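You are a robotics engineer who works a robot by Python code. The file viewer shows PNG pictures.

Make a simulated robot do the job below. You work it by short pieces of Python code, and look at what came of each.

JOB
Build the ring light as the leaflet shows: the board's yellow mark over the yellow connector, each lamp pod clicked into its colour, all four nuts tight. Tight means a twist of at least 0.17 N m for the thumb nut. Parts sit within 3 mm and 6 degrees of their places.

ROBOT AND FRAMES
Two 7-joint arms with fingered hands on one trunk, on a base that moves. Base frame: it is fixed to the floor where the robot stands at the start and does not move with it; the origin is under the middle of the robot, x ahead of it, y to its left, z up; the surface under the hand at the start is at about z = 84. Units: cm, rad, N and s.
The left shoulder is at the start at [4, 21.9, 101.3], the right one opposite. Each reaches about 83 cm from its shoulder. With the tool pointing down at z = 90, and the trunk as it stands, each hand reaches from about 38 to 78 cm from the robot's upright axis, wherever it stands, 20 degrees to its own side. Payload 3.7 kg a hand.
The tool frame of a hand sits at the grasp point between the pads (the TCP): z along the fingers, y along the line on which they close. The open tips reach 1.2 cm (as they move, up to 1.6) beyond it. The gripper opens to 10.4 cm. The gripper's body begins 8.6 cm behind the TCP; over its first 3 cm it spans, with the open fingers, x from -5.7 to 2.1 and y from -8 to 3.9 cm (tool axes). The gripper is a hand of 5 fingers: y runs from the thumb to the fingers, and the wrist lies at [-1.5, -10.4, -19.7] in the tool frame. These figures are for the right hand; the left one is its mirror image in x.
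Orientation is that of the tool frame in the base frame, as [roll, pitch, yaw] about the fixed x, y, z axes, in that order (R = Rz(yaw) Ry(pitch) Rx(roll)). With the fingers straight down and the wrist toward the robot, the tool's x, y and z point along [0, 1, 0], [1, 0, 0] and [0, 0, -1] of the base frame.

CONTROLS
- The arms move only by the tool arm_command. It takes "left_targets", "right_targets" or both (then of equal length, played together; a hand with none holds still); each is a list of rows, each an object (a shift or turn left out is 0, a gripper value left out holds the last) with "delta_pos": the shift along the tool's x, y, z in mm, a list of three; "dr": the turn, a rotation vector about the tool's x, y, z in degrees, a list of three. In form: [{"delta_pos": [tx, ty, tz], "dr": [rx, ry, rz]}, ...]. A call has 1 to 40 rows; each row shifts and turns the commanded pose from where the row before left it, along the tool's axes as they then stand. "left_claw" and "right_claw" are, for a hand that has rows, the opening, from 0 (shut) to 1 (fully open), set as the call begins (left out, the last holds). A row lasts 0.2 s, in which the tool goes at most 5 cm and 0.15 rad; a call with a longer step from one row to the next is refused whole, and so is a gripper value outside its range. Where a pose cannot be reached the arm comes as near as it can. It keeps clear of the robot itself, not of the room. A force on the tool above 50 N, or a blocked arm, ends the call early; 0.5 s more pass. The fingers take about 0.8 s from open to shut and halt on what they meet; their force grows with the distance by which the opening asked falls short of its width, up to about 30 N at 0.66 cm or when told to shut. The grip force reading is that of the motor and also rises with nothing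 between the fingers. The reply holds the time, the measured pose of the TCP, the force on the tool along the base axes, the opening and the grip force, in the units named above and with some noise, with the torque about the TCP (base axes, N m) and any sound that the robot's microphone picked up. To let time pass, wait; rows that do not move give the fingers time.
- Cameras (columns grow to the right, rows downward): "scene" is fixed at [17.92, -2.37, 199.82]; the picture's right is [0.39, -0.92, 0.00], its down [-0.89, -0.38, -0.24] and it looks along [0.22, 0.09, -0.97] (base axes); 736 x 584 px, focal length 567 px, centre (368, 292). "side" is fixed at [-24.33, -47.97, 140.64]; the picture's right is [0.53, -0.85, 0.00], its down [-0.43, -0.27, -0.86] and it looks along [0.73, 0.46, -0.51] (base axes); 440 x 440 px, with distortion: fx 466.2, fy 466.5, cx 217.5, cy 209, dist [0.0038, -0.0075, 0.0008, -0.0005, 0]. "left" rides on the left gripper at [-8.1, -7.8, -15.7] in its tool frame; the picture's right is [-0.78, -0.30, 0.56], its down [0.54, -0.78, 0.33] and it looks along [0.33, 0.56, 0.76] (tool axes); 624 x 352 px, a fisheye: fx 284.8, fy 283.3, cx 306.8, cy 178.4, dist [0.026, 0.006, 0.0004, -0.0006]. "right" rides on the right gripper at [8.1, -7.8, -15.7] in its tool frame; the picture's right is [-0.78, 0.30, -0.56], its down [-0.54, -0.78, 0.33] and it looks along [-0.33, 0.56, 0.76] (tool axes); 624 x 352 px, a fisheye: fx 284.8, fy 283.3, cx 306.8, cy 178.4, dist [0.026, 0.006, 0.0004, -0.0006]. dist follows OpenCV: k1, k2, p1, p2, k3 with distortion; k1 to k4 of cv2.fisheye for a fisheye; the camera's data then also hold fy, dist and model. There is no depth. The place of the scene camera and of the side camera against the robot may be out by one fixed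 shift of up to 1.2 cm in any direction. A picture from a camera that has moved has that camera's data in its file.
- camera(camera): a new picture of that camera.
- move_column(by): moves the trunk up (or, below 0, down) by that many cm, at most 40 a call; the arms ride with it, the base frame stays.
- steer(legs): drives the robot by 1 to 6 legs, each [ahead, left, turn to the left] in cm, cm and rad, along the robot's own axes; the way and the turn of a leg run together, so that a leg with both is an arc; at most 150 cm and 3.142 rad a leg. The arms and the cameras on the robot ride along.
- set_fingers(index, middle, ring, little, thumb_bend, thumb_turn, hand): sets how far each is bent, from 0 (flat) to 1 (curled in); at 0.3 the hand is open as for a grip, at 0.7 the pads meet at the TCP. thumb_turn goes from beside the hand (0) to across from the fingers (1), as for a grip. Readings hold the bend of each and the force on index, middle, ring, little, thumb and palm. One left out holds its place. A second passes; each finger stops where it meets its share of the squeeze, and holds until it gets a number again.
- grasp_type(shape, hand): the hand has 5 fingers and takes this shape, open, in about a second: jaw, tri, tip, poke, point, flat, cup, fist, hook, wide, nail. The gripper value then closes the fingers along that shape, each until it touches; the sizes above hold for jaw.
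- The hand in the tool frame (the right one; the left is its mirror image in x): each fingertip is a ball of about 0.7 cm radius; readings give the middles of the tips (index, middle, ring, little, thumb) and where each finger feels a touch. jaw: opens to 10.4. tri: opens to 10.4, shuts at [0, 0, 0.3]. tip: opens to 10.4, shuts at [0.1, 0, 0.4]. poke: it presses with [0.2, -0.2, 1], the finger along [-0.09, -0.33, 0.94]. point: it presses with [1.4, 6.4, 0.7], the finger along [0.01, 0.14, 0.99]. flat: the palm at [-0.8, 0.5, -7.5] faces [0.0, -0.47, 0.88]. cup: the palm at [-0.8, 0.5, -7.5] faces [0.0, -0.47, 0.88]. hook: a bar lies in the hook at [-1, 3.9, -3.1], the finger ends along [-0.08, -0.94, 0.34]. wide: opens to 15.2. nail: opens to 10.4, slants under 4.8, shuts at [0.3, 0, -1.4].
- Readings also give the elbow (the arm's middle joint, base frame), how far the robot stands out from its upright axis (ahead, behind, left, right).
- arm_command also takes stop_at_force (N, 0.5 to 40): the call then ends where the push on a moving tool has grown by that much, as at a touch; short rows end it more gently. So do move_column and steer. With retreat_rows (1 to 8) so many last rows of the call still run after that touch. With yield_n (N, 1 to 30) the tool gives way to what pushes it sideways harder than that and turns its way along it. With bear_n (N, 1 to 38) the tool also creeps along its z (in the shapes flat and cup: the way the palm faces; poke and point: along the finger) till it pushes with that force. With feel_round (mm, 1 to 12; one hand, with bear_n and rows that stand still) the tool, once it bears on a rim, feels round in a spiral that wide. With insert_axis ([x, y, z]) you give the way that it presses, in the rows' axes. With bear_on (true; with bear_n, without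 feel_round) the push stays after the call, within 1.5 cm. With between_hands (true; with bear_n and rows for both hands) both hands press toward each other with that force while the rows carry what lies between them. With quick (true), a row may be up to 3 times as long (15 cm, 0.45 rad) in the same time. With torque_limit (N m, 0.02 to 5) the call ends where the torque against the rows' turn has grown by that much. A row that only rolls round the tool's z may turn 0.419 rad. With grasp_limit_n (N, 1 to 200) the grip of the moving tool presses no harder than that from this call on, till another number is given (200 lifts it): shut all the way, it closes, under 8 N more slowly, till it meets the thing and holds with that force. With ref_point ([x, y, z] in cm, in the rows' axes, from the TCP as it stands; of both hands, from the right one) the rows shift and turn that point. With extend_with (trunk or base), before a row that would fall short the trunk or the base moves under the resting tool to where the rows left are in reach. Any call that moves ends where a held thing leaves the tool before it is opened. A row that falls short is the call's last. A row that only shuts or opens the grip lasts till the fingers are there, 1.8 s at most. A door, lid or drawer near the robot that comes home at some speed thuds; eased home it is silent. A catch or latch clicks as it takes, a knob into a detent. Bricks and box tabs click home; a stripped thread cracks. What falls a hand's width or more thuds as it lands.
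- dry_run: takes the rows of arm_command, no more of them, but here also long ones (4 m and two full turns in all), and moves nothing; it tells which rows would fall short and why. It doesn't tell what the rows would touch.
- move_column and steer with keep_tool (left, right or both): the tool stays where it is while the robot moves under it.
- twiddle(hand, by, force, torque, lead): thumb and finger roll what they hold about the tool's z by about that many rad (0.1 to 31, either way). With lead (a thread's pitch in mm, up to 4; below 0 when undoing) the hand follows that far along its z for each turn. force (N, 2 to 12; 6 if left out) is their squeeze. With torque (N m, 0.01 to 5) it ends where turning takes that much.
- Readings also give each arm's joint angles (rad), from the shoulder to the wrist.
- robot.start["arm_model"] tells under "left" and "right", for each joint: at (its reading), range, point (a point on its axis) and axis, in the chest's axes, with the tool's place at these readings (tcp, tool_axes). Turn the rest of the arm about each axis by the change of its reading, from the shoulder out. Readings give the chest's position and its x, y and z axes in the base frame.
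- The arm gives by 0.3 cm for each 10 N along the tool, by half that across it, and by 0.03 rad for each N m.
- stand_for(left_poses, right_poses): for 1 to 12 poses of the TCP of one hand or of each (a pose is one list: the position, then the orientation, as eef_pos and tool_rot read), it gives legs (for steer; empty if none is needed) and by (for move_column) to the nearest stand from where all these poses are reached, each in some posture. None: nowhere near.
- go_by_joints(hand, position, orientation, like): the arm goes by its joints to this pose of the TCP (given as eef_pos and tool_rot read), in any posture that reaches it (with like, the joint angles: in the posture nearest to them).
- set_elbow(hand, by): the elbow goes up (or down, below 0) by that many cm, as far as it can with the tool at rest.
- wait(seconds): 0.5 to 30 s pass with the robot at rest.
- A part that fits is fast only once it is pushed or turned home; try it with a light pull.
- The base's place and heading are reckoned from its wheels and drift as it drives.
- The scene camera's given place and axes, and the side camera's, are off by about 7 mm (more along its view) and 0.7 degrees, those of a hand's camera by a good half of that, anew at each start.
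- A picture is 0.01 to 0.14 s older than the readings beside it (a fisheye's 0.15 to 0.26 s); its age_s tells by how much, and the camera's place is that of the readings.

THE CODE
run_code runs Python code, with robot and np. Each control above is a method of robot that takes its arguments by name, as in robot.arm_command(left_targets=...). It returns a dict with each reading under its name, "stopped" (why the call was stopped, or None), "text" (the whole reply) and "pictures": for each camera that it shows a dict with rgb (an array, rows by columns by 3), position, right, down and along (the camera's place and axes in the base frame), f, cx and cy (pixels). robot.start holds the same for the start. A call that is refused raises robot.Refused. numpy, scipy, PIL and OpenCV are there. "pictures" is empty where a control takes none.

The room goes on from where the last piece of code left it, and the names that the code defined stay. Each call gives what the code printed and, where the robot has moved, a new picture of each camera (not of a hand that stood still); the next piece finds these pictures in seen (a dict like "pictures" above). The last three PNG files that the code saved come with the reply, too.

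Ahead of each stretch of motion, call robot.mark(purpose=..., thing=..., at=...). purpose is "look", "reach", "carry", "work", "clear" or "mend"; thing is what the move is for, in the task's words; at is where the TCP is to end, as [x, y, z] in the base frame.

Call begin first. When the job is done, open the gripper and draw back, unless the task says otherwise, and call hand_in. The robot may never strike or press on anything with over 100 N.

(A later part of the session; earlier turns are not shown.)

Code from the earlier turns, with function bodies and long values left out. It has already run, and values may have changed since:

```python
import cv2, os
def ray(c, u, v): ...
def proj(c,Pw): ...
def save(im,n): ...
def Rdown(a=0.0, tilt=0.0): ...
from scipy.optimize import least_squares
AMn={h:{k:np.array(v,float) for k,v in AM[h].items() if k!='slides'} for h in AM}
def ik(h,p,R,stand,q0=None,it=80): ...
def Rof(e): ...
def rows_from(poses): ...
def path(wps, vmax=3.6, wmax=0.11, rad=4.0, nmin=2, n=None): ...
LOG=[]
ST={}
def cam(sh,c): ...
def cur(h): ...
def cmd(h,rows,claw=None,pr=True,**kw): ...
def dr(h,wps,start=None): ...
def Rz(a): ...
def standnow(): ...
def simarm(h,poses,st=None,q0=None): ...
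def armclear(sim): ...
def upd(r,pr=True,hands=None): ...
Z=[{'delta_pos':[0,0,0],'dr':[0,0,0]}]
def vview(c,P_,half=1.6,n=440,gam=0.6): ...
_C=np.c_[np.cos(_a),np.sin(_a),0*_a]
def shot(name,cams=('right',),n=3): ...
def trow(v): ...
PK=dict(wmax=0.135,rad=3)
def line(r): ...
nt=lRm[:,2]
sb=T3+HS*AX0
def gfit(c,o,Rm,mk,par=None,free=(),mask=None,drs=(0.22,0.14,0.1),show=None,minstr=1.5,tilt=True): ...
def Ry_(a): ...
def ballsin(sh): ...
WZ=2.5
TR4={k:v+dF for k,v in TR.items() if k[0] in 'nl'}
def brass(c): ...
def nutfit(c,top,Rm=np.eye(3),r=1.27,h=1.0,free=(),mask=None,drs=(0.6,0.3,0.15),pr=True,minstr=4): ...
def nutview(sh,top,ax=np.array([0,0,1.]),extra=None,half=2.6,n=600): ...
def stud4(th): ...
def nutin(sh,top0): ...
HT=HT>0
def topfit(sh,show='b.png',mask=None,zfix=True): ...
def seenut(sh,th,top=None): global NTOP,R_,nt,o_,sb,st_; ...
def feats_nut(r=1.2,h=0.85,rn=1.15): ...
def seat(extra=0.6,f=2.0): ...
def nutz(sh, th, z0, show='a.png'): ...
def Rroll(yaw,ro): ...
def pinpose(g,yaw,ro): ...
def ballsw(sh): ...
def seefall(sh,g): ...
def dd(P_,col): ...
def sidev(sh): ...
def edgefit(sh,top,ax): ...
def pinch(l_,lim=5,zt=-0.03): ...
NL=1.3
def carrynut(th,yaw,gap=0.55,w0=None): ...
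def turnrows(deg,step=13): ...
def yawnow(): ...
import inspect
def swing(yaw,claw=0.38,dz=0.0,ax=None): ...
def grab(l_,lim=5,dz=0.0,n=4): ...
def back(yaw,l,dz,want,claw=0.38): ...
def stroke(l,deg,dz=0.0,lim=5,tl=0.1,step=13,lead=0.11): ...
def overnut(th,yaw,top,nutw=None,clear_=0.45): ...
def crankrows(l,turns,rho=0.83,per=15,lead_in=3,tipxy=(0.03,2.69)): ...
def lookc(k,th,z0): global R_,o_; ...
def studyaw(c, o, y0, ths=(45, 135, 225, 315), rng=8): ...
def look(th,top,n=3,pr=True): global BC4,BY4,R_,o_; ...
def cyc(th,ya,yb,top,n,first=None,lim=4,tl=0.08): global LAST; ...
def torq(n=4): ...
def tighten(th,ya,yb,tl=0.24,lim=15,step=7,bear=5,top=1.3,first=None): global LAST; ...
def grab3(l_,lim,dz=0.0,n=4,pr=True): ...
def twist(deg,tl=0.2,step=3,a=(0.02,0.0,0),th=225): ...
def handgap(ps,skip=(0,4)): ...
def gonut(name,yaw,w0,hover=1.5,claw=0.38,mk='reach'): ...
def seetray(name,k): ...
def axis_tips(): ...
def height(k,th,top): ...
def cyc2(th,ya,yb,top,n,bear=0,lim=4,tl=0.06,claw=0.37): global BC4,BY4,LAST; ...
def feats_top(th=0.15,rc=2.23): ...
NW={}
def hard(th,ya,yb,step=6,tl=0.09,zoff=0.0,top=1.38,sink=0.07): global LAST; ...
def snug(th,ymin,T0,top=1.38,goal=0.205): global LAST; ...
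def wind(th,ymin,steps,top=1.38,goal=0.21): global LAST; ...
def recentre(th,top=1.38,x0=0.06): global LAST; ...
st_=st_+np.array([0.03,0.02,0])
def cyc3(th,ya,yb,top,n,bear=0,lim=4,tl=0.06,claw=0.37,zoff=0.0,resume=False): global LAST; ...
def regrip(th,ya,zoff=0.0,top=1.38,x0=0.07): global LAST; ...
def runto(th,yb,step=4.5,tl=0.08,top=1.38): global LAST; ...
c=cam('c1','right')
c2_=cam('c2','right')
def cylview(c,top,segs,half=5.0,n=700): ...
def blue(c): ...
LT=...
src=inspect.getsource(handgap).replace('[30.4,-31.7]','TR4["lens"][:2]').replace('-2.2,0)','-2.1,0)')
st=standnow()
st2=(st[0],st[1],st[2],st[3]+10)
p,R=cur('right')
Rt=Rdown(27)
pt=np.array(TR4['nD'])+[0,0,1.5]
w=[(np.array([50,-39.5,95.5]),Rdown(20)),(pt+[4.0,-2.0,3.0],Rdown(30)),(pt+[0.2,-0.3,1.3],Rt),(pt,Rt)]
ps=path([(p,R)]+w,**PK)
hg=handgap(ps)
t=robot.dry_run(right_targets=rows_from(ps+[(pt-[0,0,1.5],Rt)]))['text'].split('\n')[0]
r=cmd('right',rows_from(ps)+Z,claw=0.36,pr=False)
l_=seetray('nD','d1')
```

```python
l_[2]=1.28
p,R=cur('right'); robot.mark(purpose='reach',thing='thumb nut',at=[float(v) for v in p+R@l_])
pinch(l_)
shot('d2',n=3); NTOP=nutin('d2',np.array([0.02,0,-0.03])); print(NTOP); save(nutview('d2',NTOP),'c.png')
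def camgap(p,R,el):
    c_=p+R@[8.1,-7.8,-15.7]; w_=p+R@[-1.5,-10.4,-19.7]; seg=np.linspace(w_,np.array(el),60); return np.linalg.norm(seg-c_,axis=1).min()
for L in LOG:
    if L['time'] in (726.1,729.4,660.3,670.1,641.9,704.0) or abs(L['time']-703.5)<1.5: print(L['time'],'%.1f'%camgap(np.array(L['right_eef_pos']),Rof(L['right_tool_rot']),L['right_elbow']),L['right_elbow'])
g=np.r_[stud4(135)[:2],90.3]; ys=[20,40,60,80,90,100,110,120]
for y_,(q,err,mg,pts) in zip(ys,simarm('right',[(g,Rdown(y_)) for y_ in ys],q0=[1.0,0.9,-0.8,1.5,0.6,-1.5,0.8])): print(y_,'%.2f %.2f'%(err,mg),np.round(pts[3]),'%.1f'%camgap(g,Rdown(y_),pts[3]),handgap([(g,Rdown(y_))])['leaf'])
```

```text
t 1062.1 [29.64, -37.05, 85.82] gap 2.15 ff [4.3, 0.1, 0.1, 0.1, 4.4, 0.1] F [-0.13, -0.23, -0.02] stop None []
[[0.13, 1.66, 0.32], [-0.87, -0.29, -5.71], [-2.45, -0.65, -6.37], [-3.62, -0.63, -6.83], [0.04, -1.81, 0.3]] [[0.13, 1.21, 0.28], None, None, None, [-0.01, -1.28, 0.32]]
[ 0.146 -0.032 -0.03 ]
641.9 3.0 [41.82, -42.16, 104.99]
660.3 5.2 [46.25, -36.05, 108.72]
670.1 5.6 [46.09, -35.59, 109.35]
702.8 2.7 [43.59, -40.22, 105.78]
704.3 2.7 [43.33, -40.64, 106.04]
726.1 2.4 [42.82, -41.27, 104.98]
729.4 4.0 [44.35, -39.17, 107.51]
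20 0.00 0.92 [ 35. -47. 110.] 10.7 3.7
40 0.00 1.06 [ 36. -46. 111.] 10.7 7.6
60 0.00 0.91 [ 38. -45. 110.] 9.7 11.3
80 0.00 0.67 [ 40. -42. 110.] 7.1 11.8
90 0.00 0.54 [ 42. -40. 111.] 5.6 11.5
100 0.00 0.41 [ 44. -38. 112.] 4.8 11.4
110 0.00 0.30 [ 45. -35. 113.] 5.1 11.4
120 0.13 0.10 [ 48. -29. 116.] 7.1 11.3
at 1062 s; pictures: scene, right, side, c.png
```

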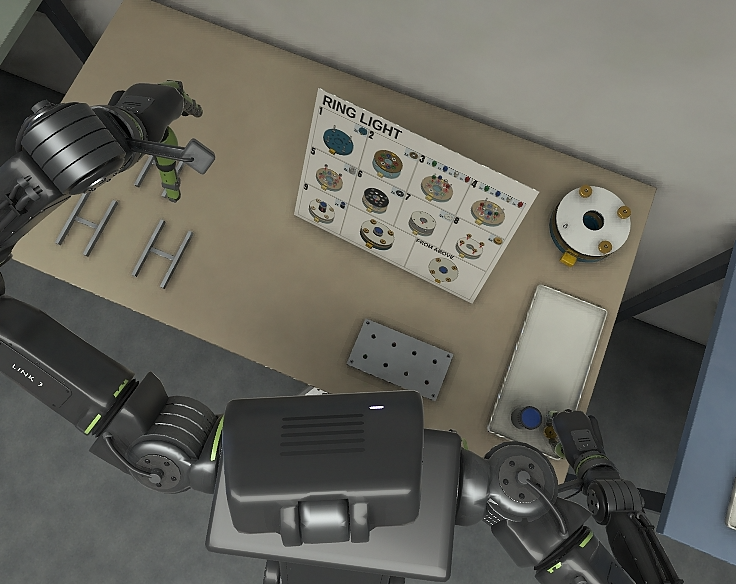

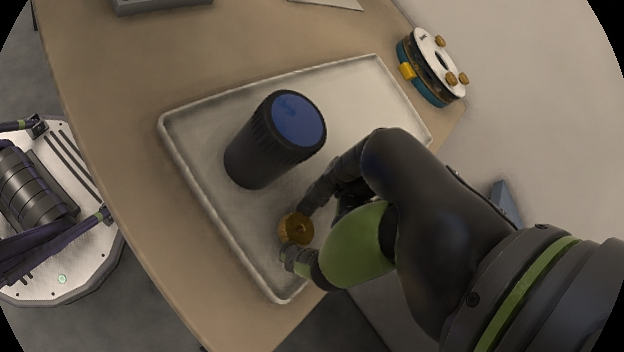

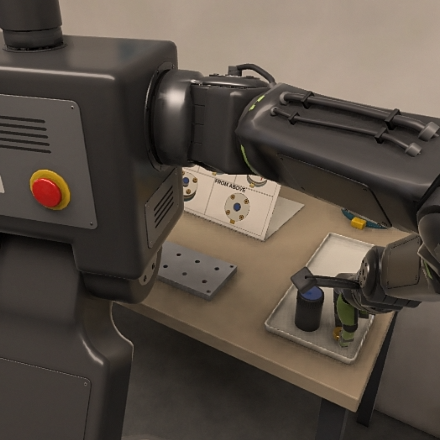

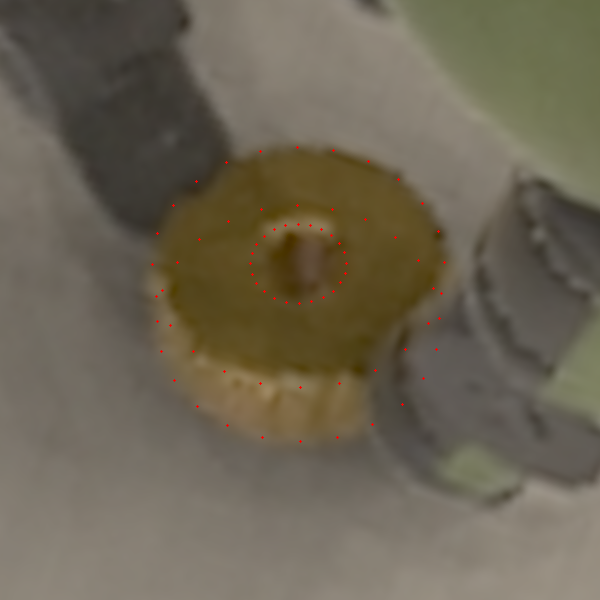

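```python
BC4=np.array([73.13,-31.32,86.22]); BY4=-10.1
p,R=cur('right')
w0=[(p+[1.0,-0.6,3.0],Rdown(28)),(np.array([42,-38,92.5]),Rdown(42)),(np.array([58,-31,94.2]),Rdown(72))]
Rt=Rdown(90); pt=stud4(135)+[0,0,3.95+0.55]-Rt@(NTOP+[0,0,NL]); ps=path([(p,R)]+w0+[(pt+[0,0,2.2],Rt),(pt,Rt)],**PK); hg=handgap(ps[1:]); t=robot.dry_run(right_targets=rows_from(ps))['text'].split('\n')[0]; print(hg,t)
assert hg['lens']>1.2 and t.startswith('every')
carrynut(135,90,w0=w0)
seenut('d3',135)
```

```text
{'table': 2.6, 'stack': 2.1, 'studs': 1.3, 'conn': 6.4, 'tray': 0.0, 'lens': 1.9, 'leaf': 9.8, 'wall': 12.3} every row is in reach
17 {'table': 2.6, 'stack': 2.1, 'studs': 1.3, 'conn': 6.4, 'tray': 0.0, 'lens': 1.9, 'leaf': 9.8, 'wall': 12.3} every row is in reach
t 1068.4 [69.82, -26.46, 91.95] gap 2.14 ff [4.2, 0.1, 0.0, 0.0, 4.2, 0.0] F [-0.07, 0.08, -0.27] stop None []
[[0.12, 1.2, 0.4], None, None, None, [0.13, -1.28, 0.26]] [0.873, -0.524]
top [ 72.946 -31.39   88.934] yaw -9.73 [0. 0. 1.] 0.013 105 120
nut top [ 0.129 -0.07  -0.03 ] stud tip [ 0.482 -0.001  1.615] [ 0.001 -0.007 -1.   ] miss [ 0.354  0.067 -0.   ] height 0.34
at 1068 s; pictures: scene, right, side, b.png, a.png
```

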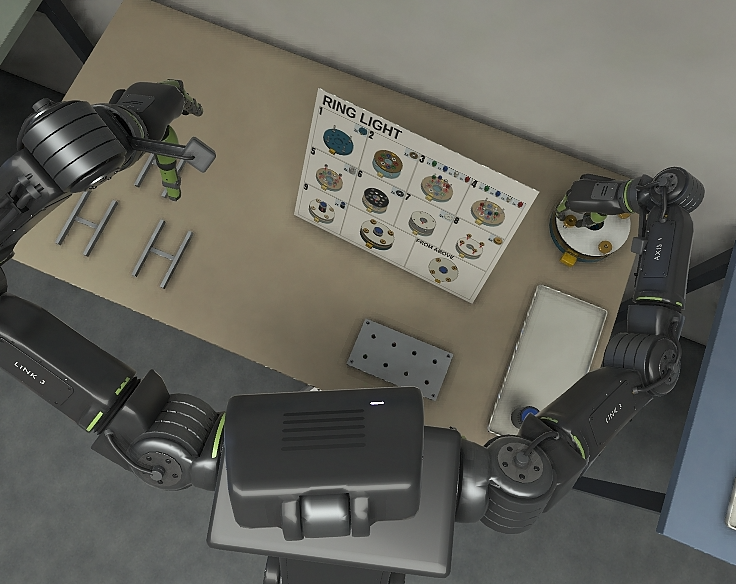

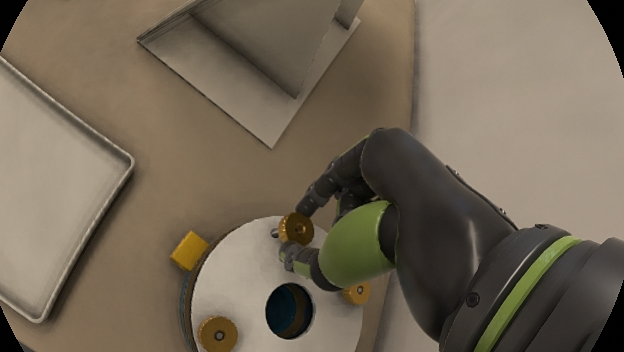

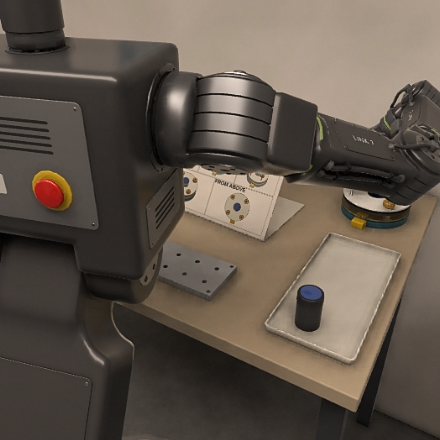

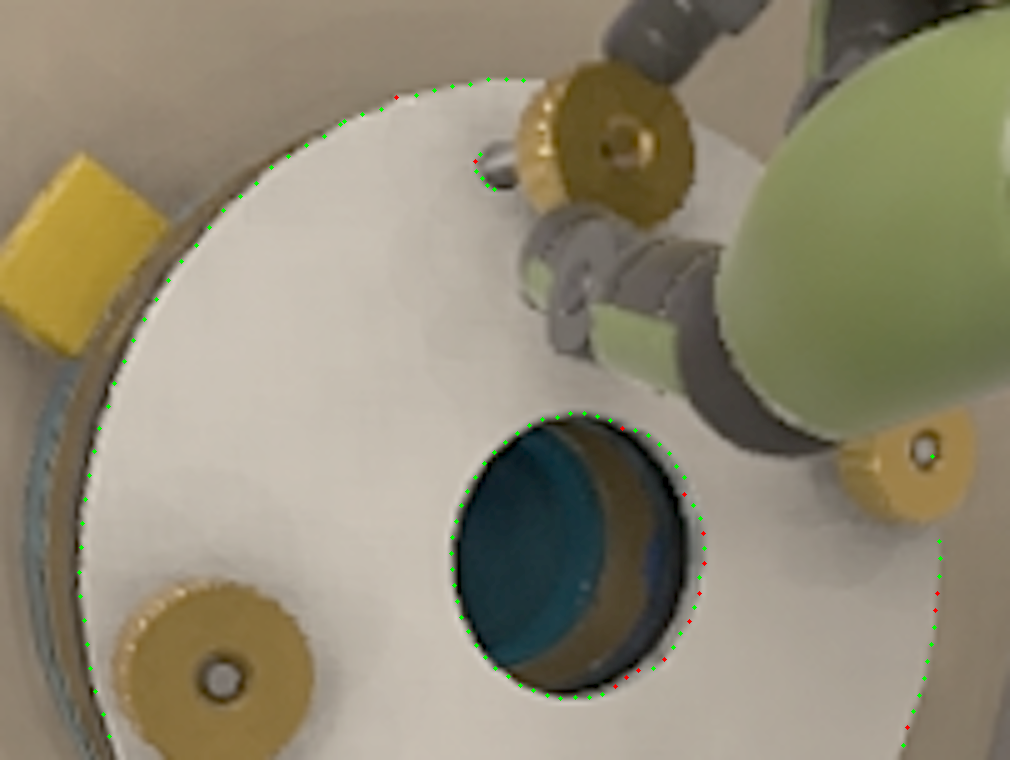

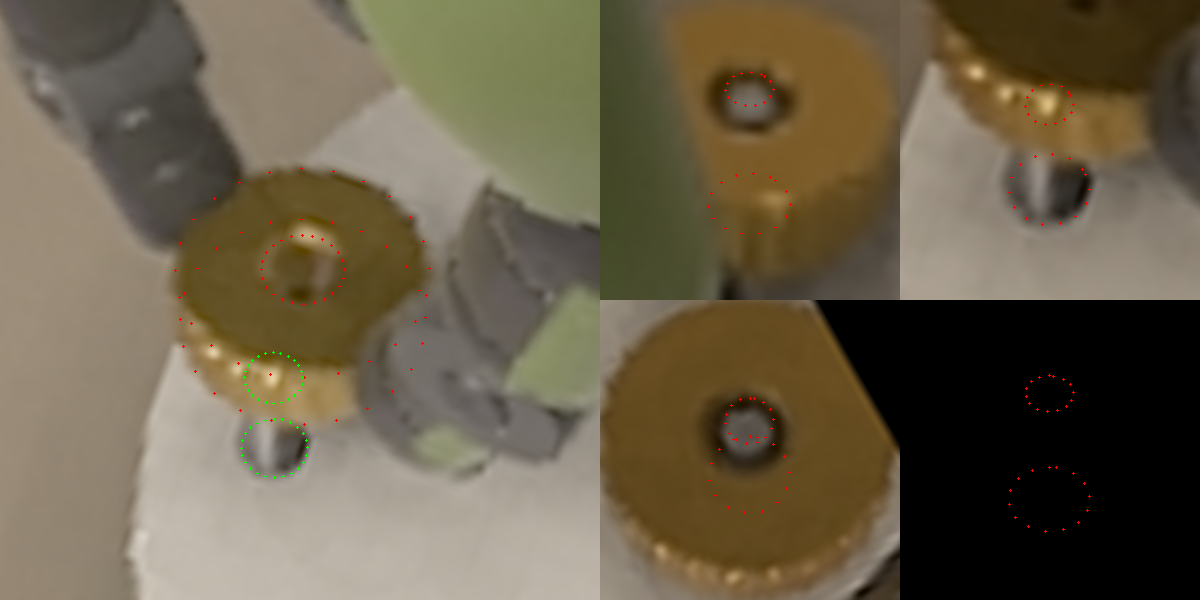

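```python
miss=(st_-sb)-nt*((st_-sb)@nt); p,R=cur('right')
robot.mark(purpose='carry',thing='thumb nut',at=[float(v) for v in p+R@(miss+[0,0,1.4])])
rows=[trow(miss*0.5)]*2+[trow([0,0,0.07])]+[trow([0,0,0.14])]*9+Z
r=cmd('right',rows,stop_at_force=2.5,pr=False); line(r); print(r.get('right_touch'),r['right_ft_torque'],p[2]-r['right_eef_pos'][2])
BARE=[]; BY4=-9.9
shot('d4',n=3); o_,R_=topfit('d4',show=None); h_,l_=nutz('d4',135,1.8)
```

```text
t 1071.2 [69.48, -26.31, 90.74] gap 2.13 ff [4.9, 0.0, 0.1, 0.1, 4.3, 0.1] F [0.5, 0.3, 0.4] stop None []
[[0.07, 1.08, 0.4], None, None, None, [-0.06, -1.2, 0.35]] [0.01, -0.01, 0.04] 1.210000000000008
top [ 73.113 -31.334  88.71 ] yaw -12.61 [0. 0. 1.] 0.012 90 101
nut top over disc 1.27 side miss 0.09 in tool [-0.165  0.225  0.513] disc in tool z 1.78
at 1071 s; pictures: scene, right, side, a.png
```

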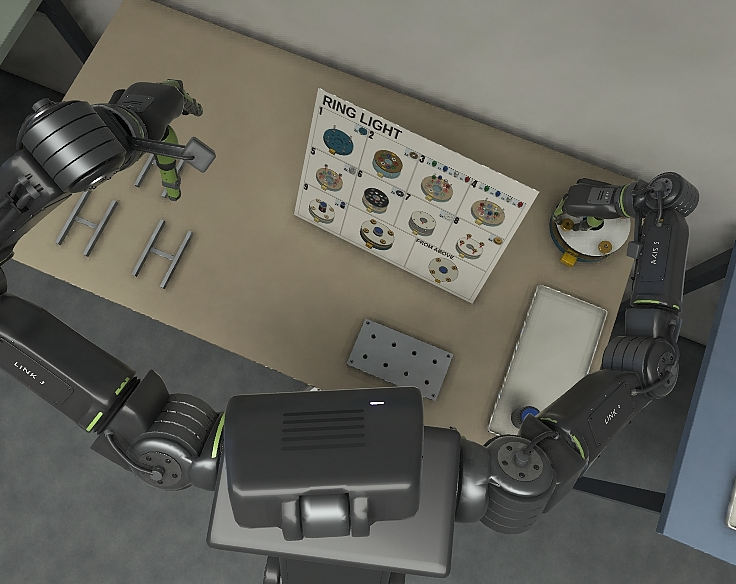

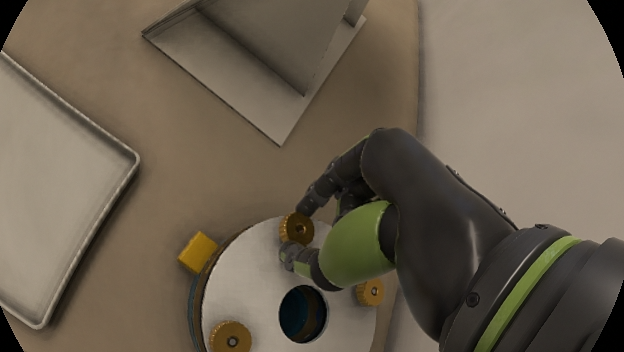

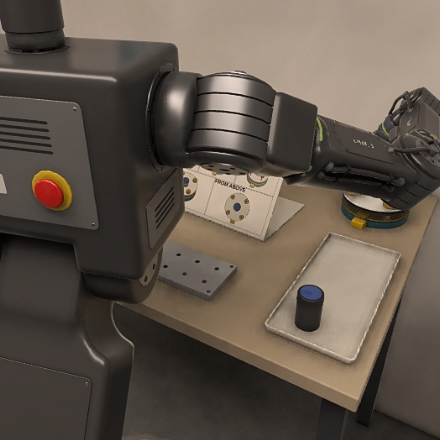

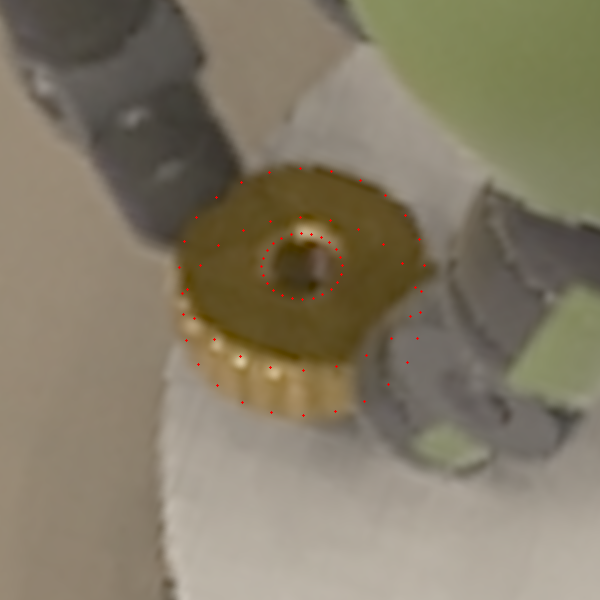

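```python
def topfit(sh,show='b.png',mask=None,zfix=True):
    c=cam(sh,'right'); m=HT if mask is None else mask
    o,Rm,i_=gfit(c,BC4+[0,0,WZ],Rz(BY4),feats_top,{},mask=m,drs=(0.6,0.35,0.2,0.15),minstr=3,tilt=False,show=show)
    print('top',o,i_['med'],i_['inl'],i_['n']); return o,Rz(BY4)
p,R=cur('right'); ps=[(p,Rdown(y_)) for y_ in np.linspace(90,16,10)]; print(handgap(ps),armclear(simarm('right',ps)))
robot.mark(purpose='work',thing='thumb nut',at=[float(v) for v in p-[0,0,0.2]])
r=cmd('right',Z*2+turnrows(74),bear_n=1.5,torque_limit=0.1,ref_point=[0.1,-0.06,0],pr=False); line(r); print(r['right_ft_torque'],yawnow(),r.get('right_touch'),r['right_elbow'])
assert not r['stopped'] and r['right_finger forces'][0]>1.5
k,l,dz=look(135,1.78); LAST=(l,dz); print(height(k,135,1.78)); save(nutview(k,l,half=2.5,n=500),'a.png')
```

```text
{'table': 7.0, 'stack': 0.8, 'studs': 0.5, 'conn': 4.3, 'tray': 10.1, 'lens': 27.1, 'leaf': 3.1, 'wall': 12.5} (10.6, 9, array([ 34., -33.,  96.]))
t 1073.1 [69.42, -26.33, 90.69] gap 2.13 ff [4.9, 0.0, 0.0, 0.0, 4.3, 0.0] F [-1.3, 1.9, 0.6] stop None ['right hand out of reach, approached as far as the arm can: row 7 (row 7: joint 7 at its end (1 is at the shoulder); short by 0.0 cm and 0.035 rad)']
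[0.0, 0.03, 0.04] 35.19146074077536 [[-0.02, 1.32, 0.38], None, None, None, [0.08, -1.13, 0.26]] [35.33, -46.26, 108.83]
s92 yaw 35 l [ 0.112  0.044 -0.021] disc z 1.76 disc [ 72.888 -31.243  88.783] fit yaw -9.9 nut yaw -10.1 r 6.21 35
1.782958876086866
at 1073 s; pictures: scene, right, side, a.png
```

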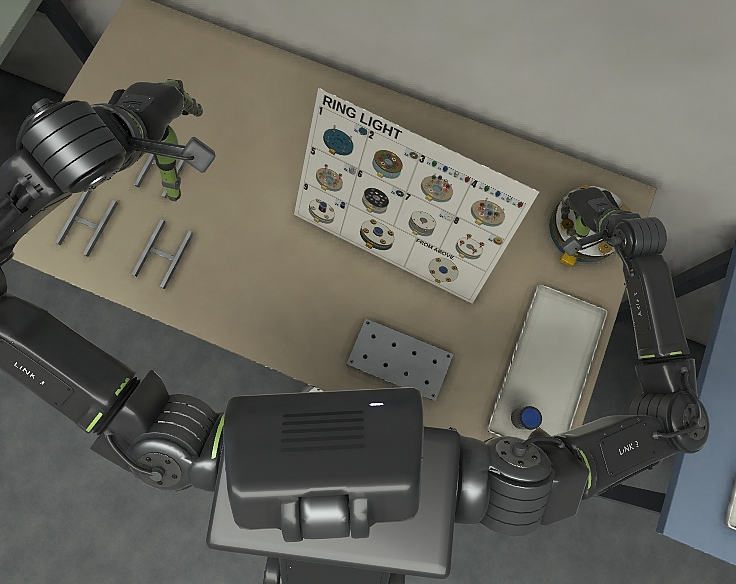

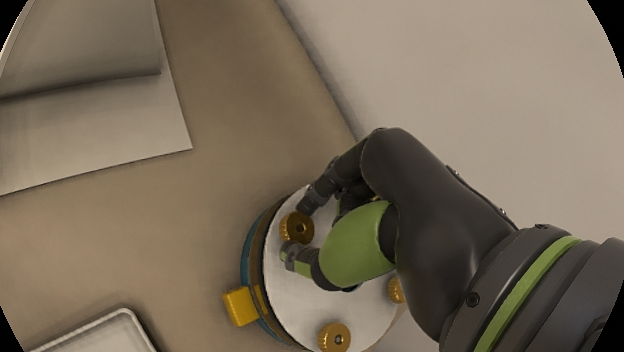

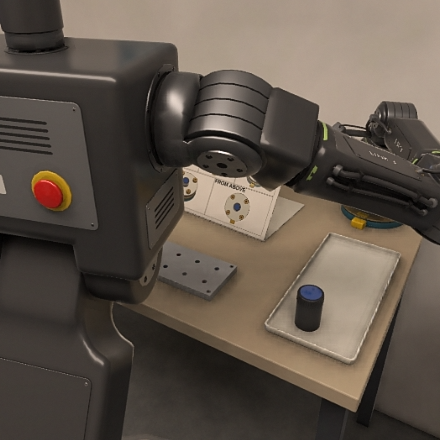

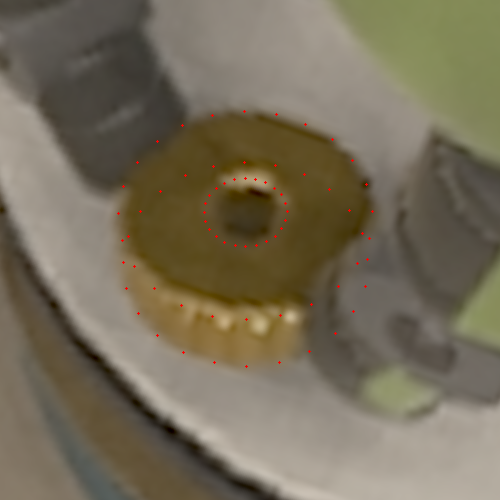

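```python
print(AMn['right']['range'].T)
for L in LOG[-14:]: print(L['time'],L['right_eef_pos'],L['right_joint angles'],L['right_elbow'],L.get("right joints allow a turn about the tool's z of"))
g=cur('right')[0]; ys=[10,20,35,50,70,90,105]
for nm,q0 in (('now',ST['right_joint angles']),('old',[1.0,0.9,-0.8,1.5,0.6,-1.5,0.8])):
  for y_ in ys:
    q,err,mg,pts=ik('right',g,Rdown(y_),standnow(),q0=q0); print(nm,y_,'%.2f %.2f'%(err,mg),np.round(q,2),np.round(pts[3]),'%.1f'%camgap(g,Rdown(y_),pts[3]))
```

```text
[[-1.152 -0.401 -2.566  0.035 -2.862 -2.007 -3.002]
 [ 2.967  2.566  2.566  2.513  2.862  2.007  3.002]]
1047.9 [76.39, -36.5, 90.2] [1.239, 1.148, -1.141, 1.314, 1.119, -1.075, 0.485] [37.93, -46.61, 107.68] None
1048.4 [76.39, -36.5, 90.2] [1.239, 1.148, -1.141, 1.314, 1.119, -1.075, 0.483] [37.93, -46.61, 107.68] None
1049.6 [76.45, -36.4, 90.25] [1.293, 1.141, -1.215, 1.335, 1.056, -1.115, 0.66] [38.25, -46.64, 108.33] [1.571, -1.222]
1050.1 [76.45, -36.4, 90.24] [1.293, 1.141, -1.215, 1.335, 1.056, -1.115, 0.66] [38.55, -46.75, 108.66] None
1050.6 [76.45, -36.4, 90.24] [1.293, 1.141, -1.215, 1.335, 1.056, -1.115, 0.658] [38.55, -46.75, 108.66] None
1051.1 [76.46, -36.39, 90.23] [1.293, 1.141, -1.215, 1.335, 1.056, -1.115, 0.658] [38.55, -46.75, 108.66] None
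1052.6 [76.57, -36.43, 90.38] [1.295, 1.14, -1.215, 1.333, 1.052, -1.121, 0.665] [38.26, -46.83, 108.61] [1.571, -1.222]
1054.5 [76.49, -36.45, 100.24] [1.293, 1.14, -1.208, 1.335, 1.052, -1.126, 0.663] [38.46, -46.77, 118.36] None
1059.0 [30.07, -36.8, 87.04] [1.274, 2.407, -2.279, 2.431, 1.021, -0.187, -0.105] [1.8, -50.64, 127.05] [0.175, -0.175]
1059.7 [29.65, -37.08, 85.79] [1.307, 2.398, -2.335, 2.396, 0.997, -0.171, -0.112] [1.75, -50.76, 126.41] [0.175, -3.665]
1062.1 [29.64, -37.05, 85.82] [1.307, 2.398, -2.334, 2.398, 0.997, -0.173, -0.112] [1.75, -50.76, 126.41] [0.175, -3.665]
1068.4 [69.82, -26.46, 91.95] [0.97, 0.81, -0.639, 0.929, -1.541, 1.553, 1.759] [42.04, -39.52, 110.11] [0.873, -0.524]
1071.2 [69.48, -26.31, 90.74] [0.939, 0.812, -0.637, 0.935, -1.536, 1.531, 1.749] [41.71, -39.8, 109.58] [0.873, -0.524]
1073.1 [69.42, -26.33, 90.69] [0.639, 1.045, -0.604, 1.522, -1.916, 1.004, 3.014] [35.33, -46.26, 108.83] [0.0, -1.396]
now 10 0.00 0.00 [ 0.46  0.29  0.27  1.66 -2.86  1.54  2.98] [ 34. -29.  95.] 10.6
now 20 0.00 0.12 [ 0.45  0.39  0.23  1.62 -2.67  1.52  2.88] [ 34. -32.  96.] 10.4
now 35 0.00 0.24 [ 0.46  0.61  0.04  1.52 -2.31  1.42  2.76] [ 35. -38.  99.] 10.2
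now 50 0.00 0.38 [ 0.8   1.07 -0.8   1.39 -1.61  0.99  2.62] [ 37. -46. 111.] 10.5
now 70 0.00 0.89 [ 1.03  1.03 -1.07  1.18 -1.28  1.11  2.11] [ 39. -45. 113.] 9.0
now 90 0.00 0.67 [ 1.18  0.92 -1.22  0.91 -1.13  1.34  1.68] [ 42. -41. 114.] 6.6
now 105 0.00 0.49 [ 1.28  0.79 -1.37  0.68 -1.05  1.52  1.37] [ 45. -38. 115.] 5.6
old 10 0.00 0.85 [ 0.75  1.1  -0.84  1.66  0.88 -1.02  0.62] [ 36. -47. 111.] 10.7
old 20 0.00 0.90 [ 0.74  1.11 -0.81  1.62  1.03 -0.95  0.35] [ 35. -47. 111.] 10.7
old 35 0.00 0.99 [ 0.74  1.1  -0.78  1.52  1.29 -0.93 -0.09] [ 36. -47. 111.] 10.7
old 50 0.00 0.98 [ 0.75  1.05 -0.72  1.39  1.49 -1.03 -0.52] [ 36. -46. 110.] 10.4
old 70 0.00 0.76 [ 0.85  0.95 -0.71  1.18  1.65 -1.24 -1.  ] [ 39. -43. 110.] 8.4
old 90 0.00 0.55 [ 1.02  0.86 -0.86  0.92  1.77 -1.46 -1.42] [ 42. -41. 111.] 5.7
old 105 0.00 0.39 [ 1.16  0.76 -1.    0.68  1.81 -1.62 -1.73] [ 44. -37. 113.] 4.9
at 1073 s; pictures: none, as the robot has not moved
```

```python
p,R=cur('right'); NW[135]=np.array([69.40,-26.25])
print(dr('right',[(p,Rdown(70)),(p,Rdown(106)),(p,Rdown(70)),(p,Rdown(38))]))
top,r=cyc3(135,106,38,1.78,3,bear=3)
print(ST['right_joint angles'],ST['right_elbow'])
```

```text
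every row is in reach
s93 t 1079 top~1.78 seen 1.58 l [ 0.062 -0.013] dz 1.41 z 90.35 disc [ 72.978 -31.399] -9.9 | turned 68 end [ 0.022 -0.024] z 90.51 ff 5.3 2.9 F [1.3, 2.5, 2.0] T 0.01 
s94 t 1085 top~1.76 seen 1.67 l [-0.06   0.015] dz 1.36 z 90.20 disc [ 73.149 -31.436] -9.9 | turned 68 end [0.092 0.111] z 90.31 ff 3.6 3.1 F [-0.7, 1.8, 3.5] T 0.04 
s95 t 1091 top~1.74 seen 1.59 l [ 0.122 -0.203] dz 1.34 z 90.25 disc [ 73.166 -31.503] -9.9 | turned 68 end [-0.038  0.065] z 90.39 ff 5.1 4.4 F [0.0, 0.9, 2.4] T 0.0 
s96 yaw 38 l [ 0.044  0.121 -0.166] disc z 1.56 disc [ 72.874 -31.341  88.853] fit yaw -9.9 nut yaw -11.3 r 6.20 37
[0.731, 1.093, -0.759, 1.499, -1.81, 0.937, 2.962] [35.36, -47.01, 110.84]
at 1091 s; pictures: scene, side, a.png
```

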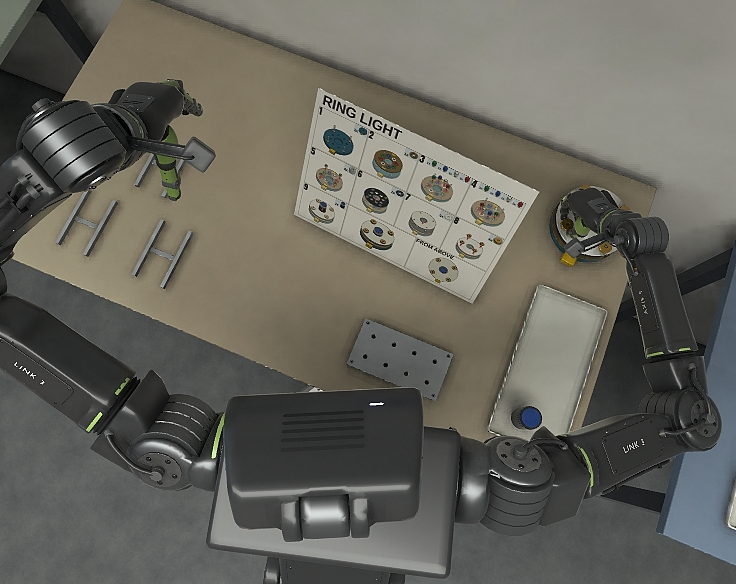

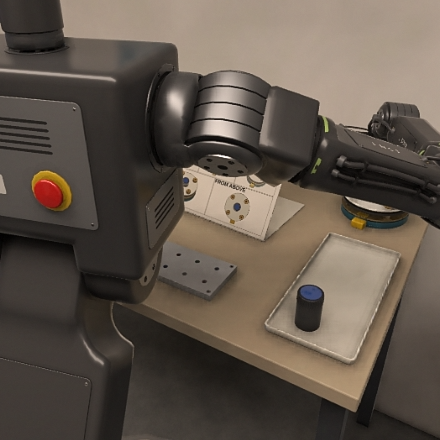

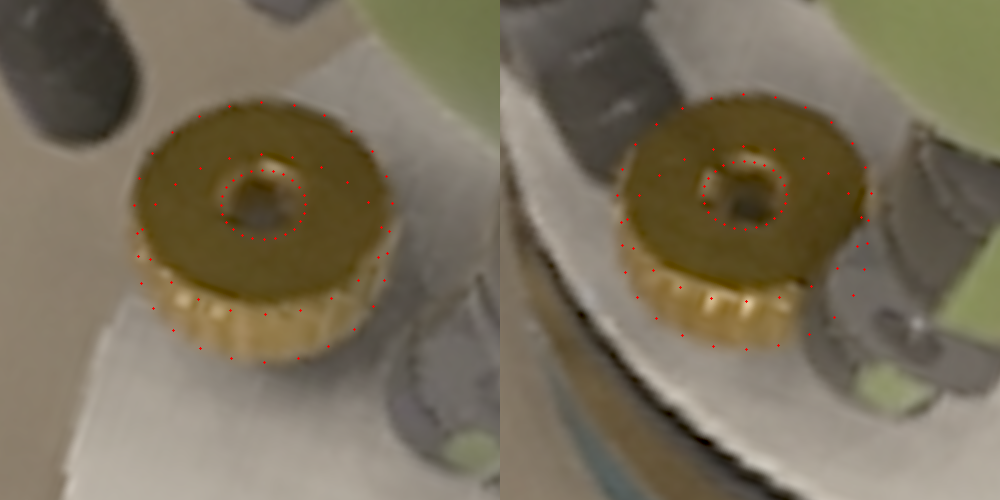

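```python
BY4=-10.8
top,r=cyc3(135,106,38,top,10,zoff=0.12)
print(ST['right_joint angles'],ST['right_elbow'])
```

```text
Traceback (most recent call last):
  File "code320", line 2, in <module>
    top,r=cyc3(135,106,38,top,10,zoff=0.12)
          ~~~~^^^^^^^^^^^^^^^^^^^^^^^^^^^^^
  File "code307", line 19, in cyc3
    assert min(ff[0],ff[4])>1.2 and ST['right_finger_gap']>1.5,ff
           ^^^^^^^^^^^^^^^^^^^^^^^^^^^^^^^^^^^^^^^^^^^^^^^^^^^
AssertionError: [5.6, 0.1, 0.0, 0.1, 5.4, 0.0]
at 1095 s; pictures: scene, right, side
```

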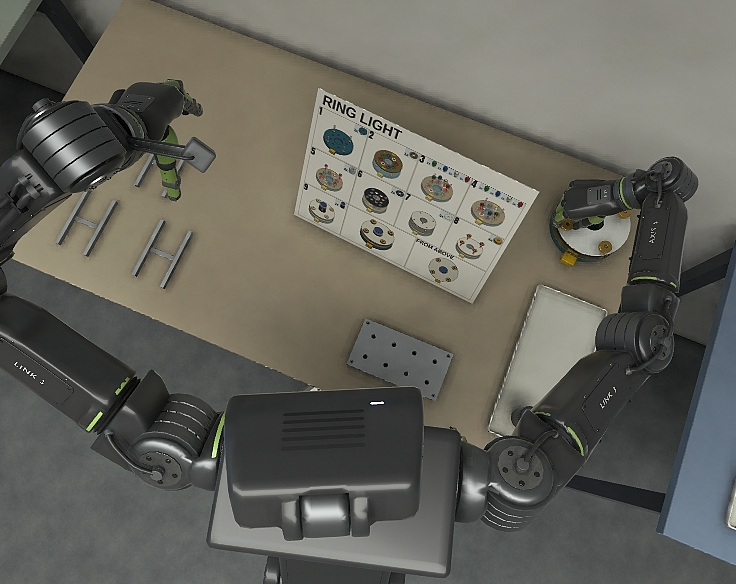

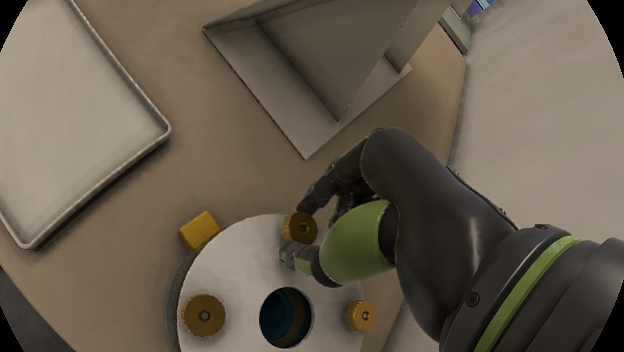

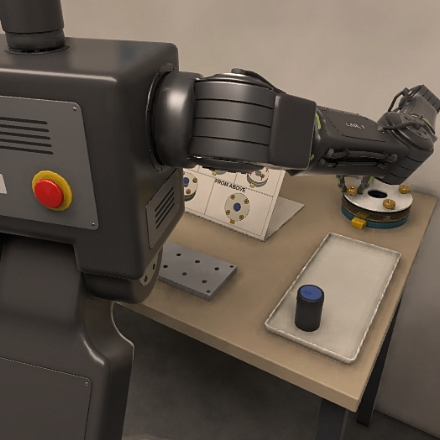

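```python
print(ST['right_finger_gap'],ST['right_fingertips'][0],ST['right_fingertips'][4],ST.get('right_touch'))
exec(inspect.getsource(cyc3).replace("ST['right_finger_gap']>1.5","ST['right_finger_gap']>1.1"))
top,r=cyc3(135,106,38,top,10,zoff=0.12,resume=True)
print(ST['right_joint angles'],ST['right_elbow'])
```

```text
1.49 [0.01, 1.77, 0.55] [0.06, -1.67, 0.4] [[-0.07, 1.38, 0.42], None, None, None, [-0.17, -1.09, 0.4]]
s98 t 1097 top~1.72 seen 1.50 l [-0.041  0.068] dz 1.55 z 90.44 disc [ 73.165 -31.438] -10.8 | turned 68 end [-0.043 -0.004] z 90.50 ff 5.3 5.3 F [-1.3, 2.3, 0.1] T 0.03 
s99 t 1103 top~1.70 seen 1.39 l [0.025 0.006] dz 1.64 z 90.50 disc [ 73.052 -31.368] -10.8 | turned 67 end [ 0.083 -0.034] z 90.52 ff 5.2 2.4 F [0.0, 4.1, 0.1] T 0.05 
s100 t 1108 top~1.69 seen 1.39 l [-0.039 -0.059] dz 1.43 z 90.31 disc [ 73.072 -31.293] -10.8 | turned 67 end [ 0.006 -0.188] z 90.50 ff 5.2 3.4 F [0.7, 2.3, 1.2] T 0.04 
s101 t 1114 top~1.67 seen 1.34 l [-0.052  0.201] dz 1.51 z 90.44 disc [ 73.116 -31.314] -10.8 | turned 67 end [-0.025  0.26 ] z 90.37 ff 4.1 2.9 F [0.6, 1.5, -0.2] T 0.05 
s102 t 1120 top~1.65 seen 1.76 l [-0.109  0.167] dz 1.86 z 90.40 disc [ 73.119 -31.425] -10.8 | turned 68 end [ 0.172 -0.3  ] z 90.13 ff 2.7 4.6 F [-1.6, -1.0, -0.7] T 0.01 
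s103 t 1126 top~1.63 seen 1.76 l [-0.168  0.097] dz 2.03 z 90.52 disc [ 73.221 -31.402] -10.8 | turned 68 end [ 0.038 -0.259] z 90.34 ff 3.7 3.5 F [-0.1, -0.5, 0.4] T 0.05 
s104 t 1133 top~1.61 seen 1.38 l [ 0.031 -0.   ] dz 1.47 z 90.43 disc [ 73.064 -31.448] -10.8 | turned 68 end [ 0.124 -0.069] z 90.26 ff 3.3 3.5 F [-0.7, -0.3, 1.1] T 0.02 
s105 t 1139 top~1.59 seen 1.36 l [-0.053  0.051] dz 1.63 z 90.45 disc [ 73.047 -31.393] -10.8 | turned 68 end [ 0.023 -0.172] z 90.31 ff 4.2 3.5 F [-0.2, 1.2, -0.1] T 0.02 
s106 t 1145 top~1.57 seen 1.34 l [-0.123  0.054] dz 1.53 z 90.36 disc [ 73.07  -31.438] -10.8 | turned 68 end [ 0.063 -0.188] z 90.36 ff 5.7 2.8 F [1.8, 1.9, 0.3] T -0.01 
s107 t 1151 top~1.55 seen 1.30 l [-0.035  0.072] dz 1.56 z 90.43 disc [ 73.111 -31.306] -10.8 | turned 68 end [-0.    -0.039] z 90.29 ff 5.1 2.4 F [1.3, 2.3, 0.0] T -0.02 
s108 yaw 38 l [ 0.067  0.06  -0.073] disc z 1.46 disc [ 73.004 -31.274  88.871] fit yaw -10.8 nut yaw -10.1 r 6.19 36
[0.838, 1.138, -0.934, 1.501, -1.754, 0.86, 2.981] [36.14, -47.44, 112.84]
at 1151 s; pictures: scene, right, side, a.png
```

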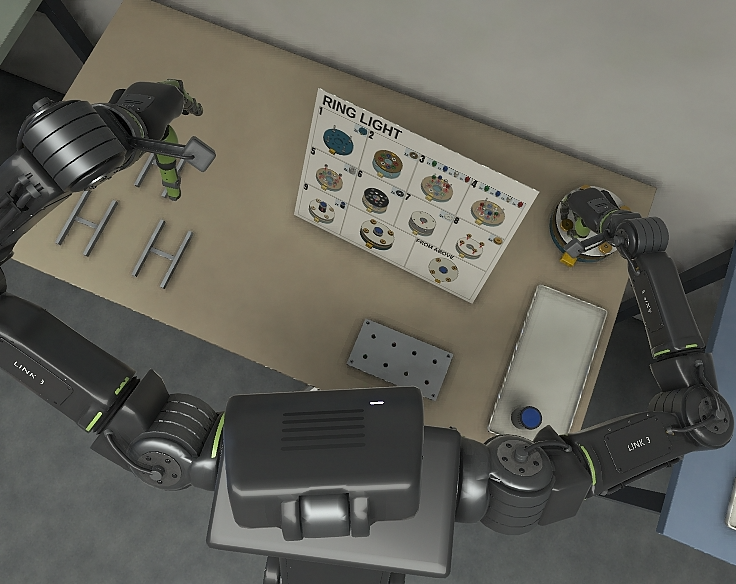

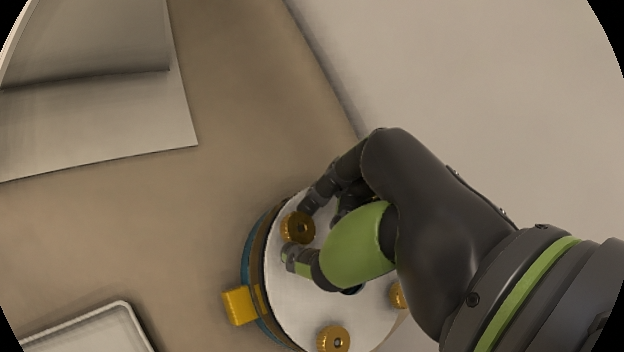

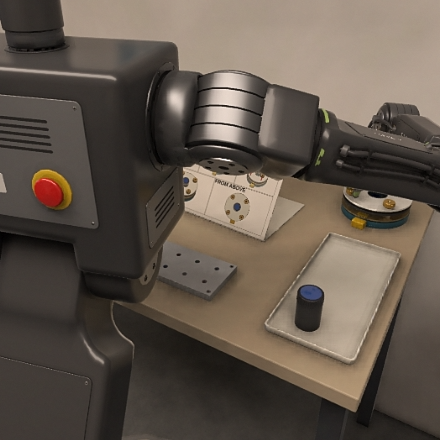

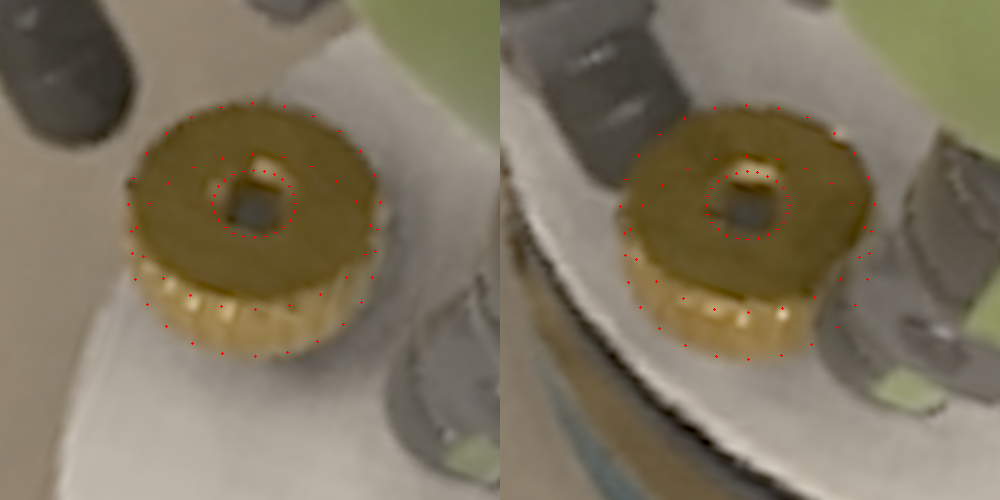

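```python
exec(inspect.getsource(look).replace("g=holet(o_,R_,th,6.2)","g=holet(o_,R_,th,6.2); g[2]=0.5*(88.8+np.clip(g[2],88.65,88.95))"))
BY4=-10.0
top,r=cyc3(135,106,40,top,9,zoff=0.1)
print(ST['right_joint angles'],ST['right_elbow'])
```

```text
s109 t 1157 top~1.53 seen 1.36 l [0.09  0.106] dz 1.60 z 90.41 disc [ 73.069 -31.466] -10.0 | turned 66 end [-0.076  0.003] z 90.34 ff 4.1 2.9 F [0.9, 2.0, 0.0] T 0.03 
s110 t 1164 top~1.52 seen 1.35 l [-0.025  0.016] dz 1.53 z 90.33 disc [ 73.035 -31.516] -10.0 | turned 66 end [-0.054  0.06 ] z 90.25 ff 4.6 2.8 F [0.5, 2.1, -0.4] T -0.02 
s111 t 1169 top~1.50 seen 1.36 l [0.026 0.154] dz 1.57 z 90.48 disc [ 73.054 -31.509] -10.0 | turned 66 end [ 0.107 -0.034] z 90.35 ff 3.5 3.5 F [0.2, -0.4, -0.1] T 0.02 
s112 t 1174 top~1.48 seen 1.38 l [-0.103 -0.113] dz 1.59 z 90.55 disc [ 73.044 -31.563] -10.0 | turned 66 end [-0.026 -0.031] z 90.29 ff 4.8 3.7 F [-1.0, 2.0, 0.1] T 0.05 
s113 t 1180 top~1.46 seen 1.38 l [-0.008  0.262] dz 1.56 z 90.27 disc [ 73.181 -31.342] -10.0 | turned 66 end [ 0.205 -0.122] z 90.40 ff 5.8 3.5 F [1.2, 1.5, -0.2] T 0.02 
s114 t 1186 top~1.44 seen 1.35 l [-0.03  -0.081] dz 1.40 z 90.15 disc [ 73.18  -31.408] -10.0 | turned 66 end [ 0.153 -0.205] z 90.34 ff 4.7 3.7 F [-1.1, 2.2, -0.2] T 0.03 
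s115 t 1192 top~1.43 seen 1.32 l [-0.13  -0.015] dz 1.59 z 90.35 disc [ 73.101 -31.38 ] -10.0 | turned 66 end [-0.06  -0.054] z 90.21 ff 4.2 3.2 F [-0.7, 1.1, -0.4] T 0.02 
s116 t 1198 top~1.41 seen 1.26 l [-0.086  0.089] dz 1.60 z 90.40 disc [ 73.106 -31.379] -10.0 | turned 66 end [ 0.129 -0.148] z 90.25 ff 4.8 3.4 F [0.3, 1.9, -0.2] T 0.02 
s117 t 1204 top~1.39 seen 1.21 l [-0.149  0.071] dz 1.75 z 90.54 disc [ 73.173 -31.357] -10.0 | turned 66 end [ 0.111 -0.172] z 90.29 ff 3.7 2.7 F [0.4, 0.7, 0.0] T 0.04 
s118 yaw 40 l [ 0.112 -0.109  0.027] disc z 1.41 disc [ 72.779 -31.386  88.788] fit yaw -10.0 nut yaw -10.6 r 6.18 34
[0.923, 1.145, -1.044, 1.473, -1.681, 0.84, 2.916] [36.51, -47.38, 113.47]
at 1204 s; pictures: scene, side, a.png
```

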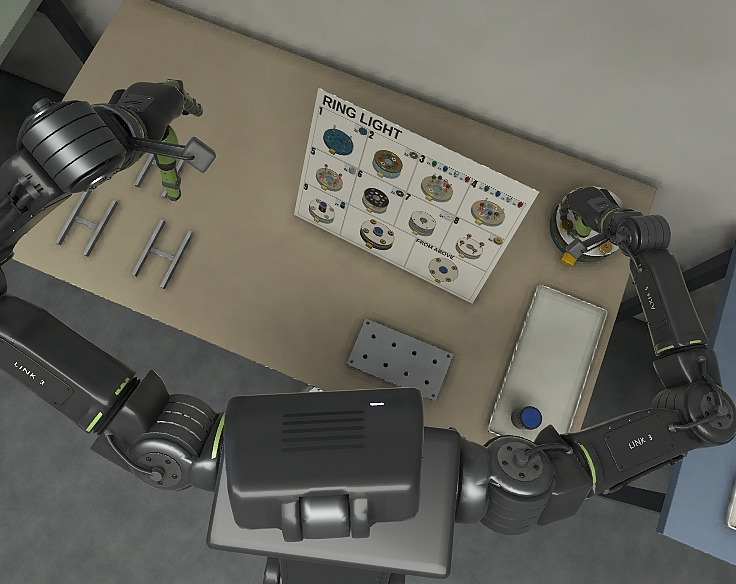

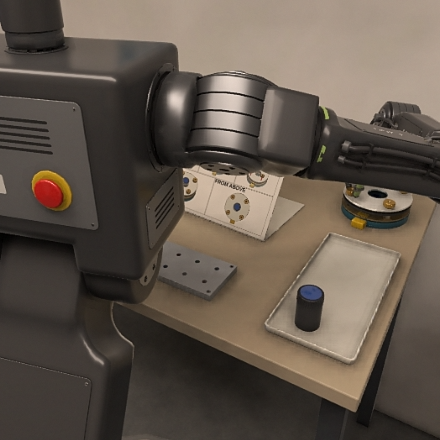

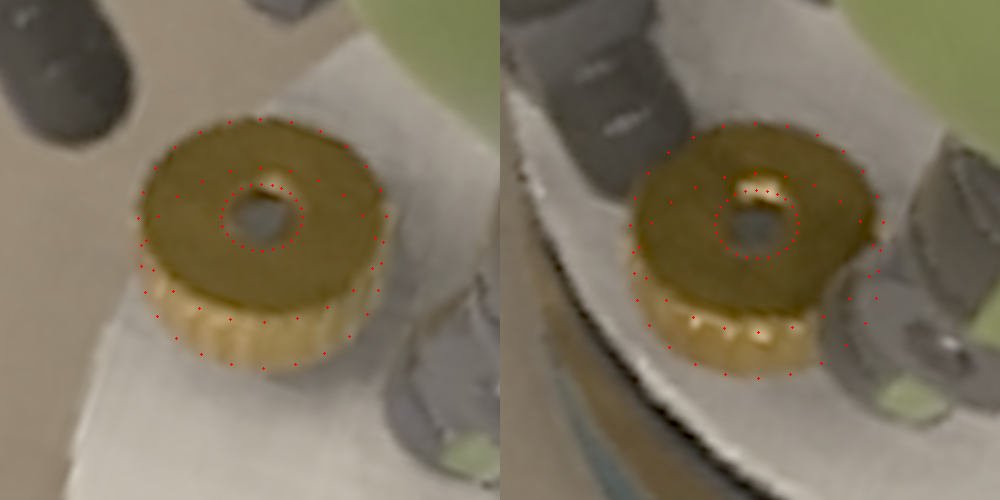

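```python
for i in range(2):
    regrip(135,100,zoff=0.03); print(ST.get('right_touch'),ST.get('right_mean force'))
    r=runto(135,41)
    if r['stopped'] or r['right_ft_torque'][2]>0.075: break
```

```text
s120 seen 1.26 l [ 0.172 -0.165  0.015] dz 1.39 [30.6, 0.0, 0.1, 0.0, 28.2, 0.1] [0.12, 1.47, 0.45] [-0.21, -1.65, 0.2]
[[0.11, 1.13, 0.37], None, None, None, [-0.05, -1.22, 0.12]] [-0.36, 1.35, 0.09]
t 1211.4 [69.53, -26.53, 90.32] gap 1.48 ff [26.6, 0.0, 0.0, 0.1, 28.6, 0.0] F [-2.8, 0.6, 1.7] stop None []
  turned 59 T 0.03 [0.12, 1.47, 0.45] [0.17, -1.58, 0.16]
s121 yaw 41 l [ 0.333 -0.054  0.036] disc z 1.42 disc [ 72.915 -31.443  88.917] fit yaw -10.0 nut yaw -11.1 r 6.20 36
s123 seen 1.57 l [-0.003  0.16   0.123] dz 1.50 [25.8, 0.0, 0.0, 0.1, 25.8, 0.0] [0.09, 1.62, 0.24] [-0.01, -1.52, 0.14]
[[0.02, 1.29, 0.33], None, None, None, [-0.01, -1.09, 0.18]] [-0.14, 0.36, -0.34]
t 1219.0 [69.45, -26.31, 90.12] gap 1.89 ff [26.3, 0.0, 0.1, 0.1, 28.4, 0.0] F [-0.6, -1.3, 0.6] stop None []
  turned 59 T 0.04 [0.09, 1.62, 0.24] [-0.11, -1.57, 0.15]
s124 yaw 41 l [ 0.059 -0.015 -0.05 ] disc z 1.33 disc [ 73.025 -31.341  88.82 ] fit yaw -10.0 nut yaw -9.4 r 6.16 35
at 1220 s; pictures: scene, side, a.png
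```

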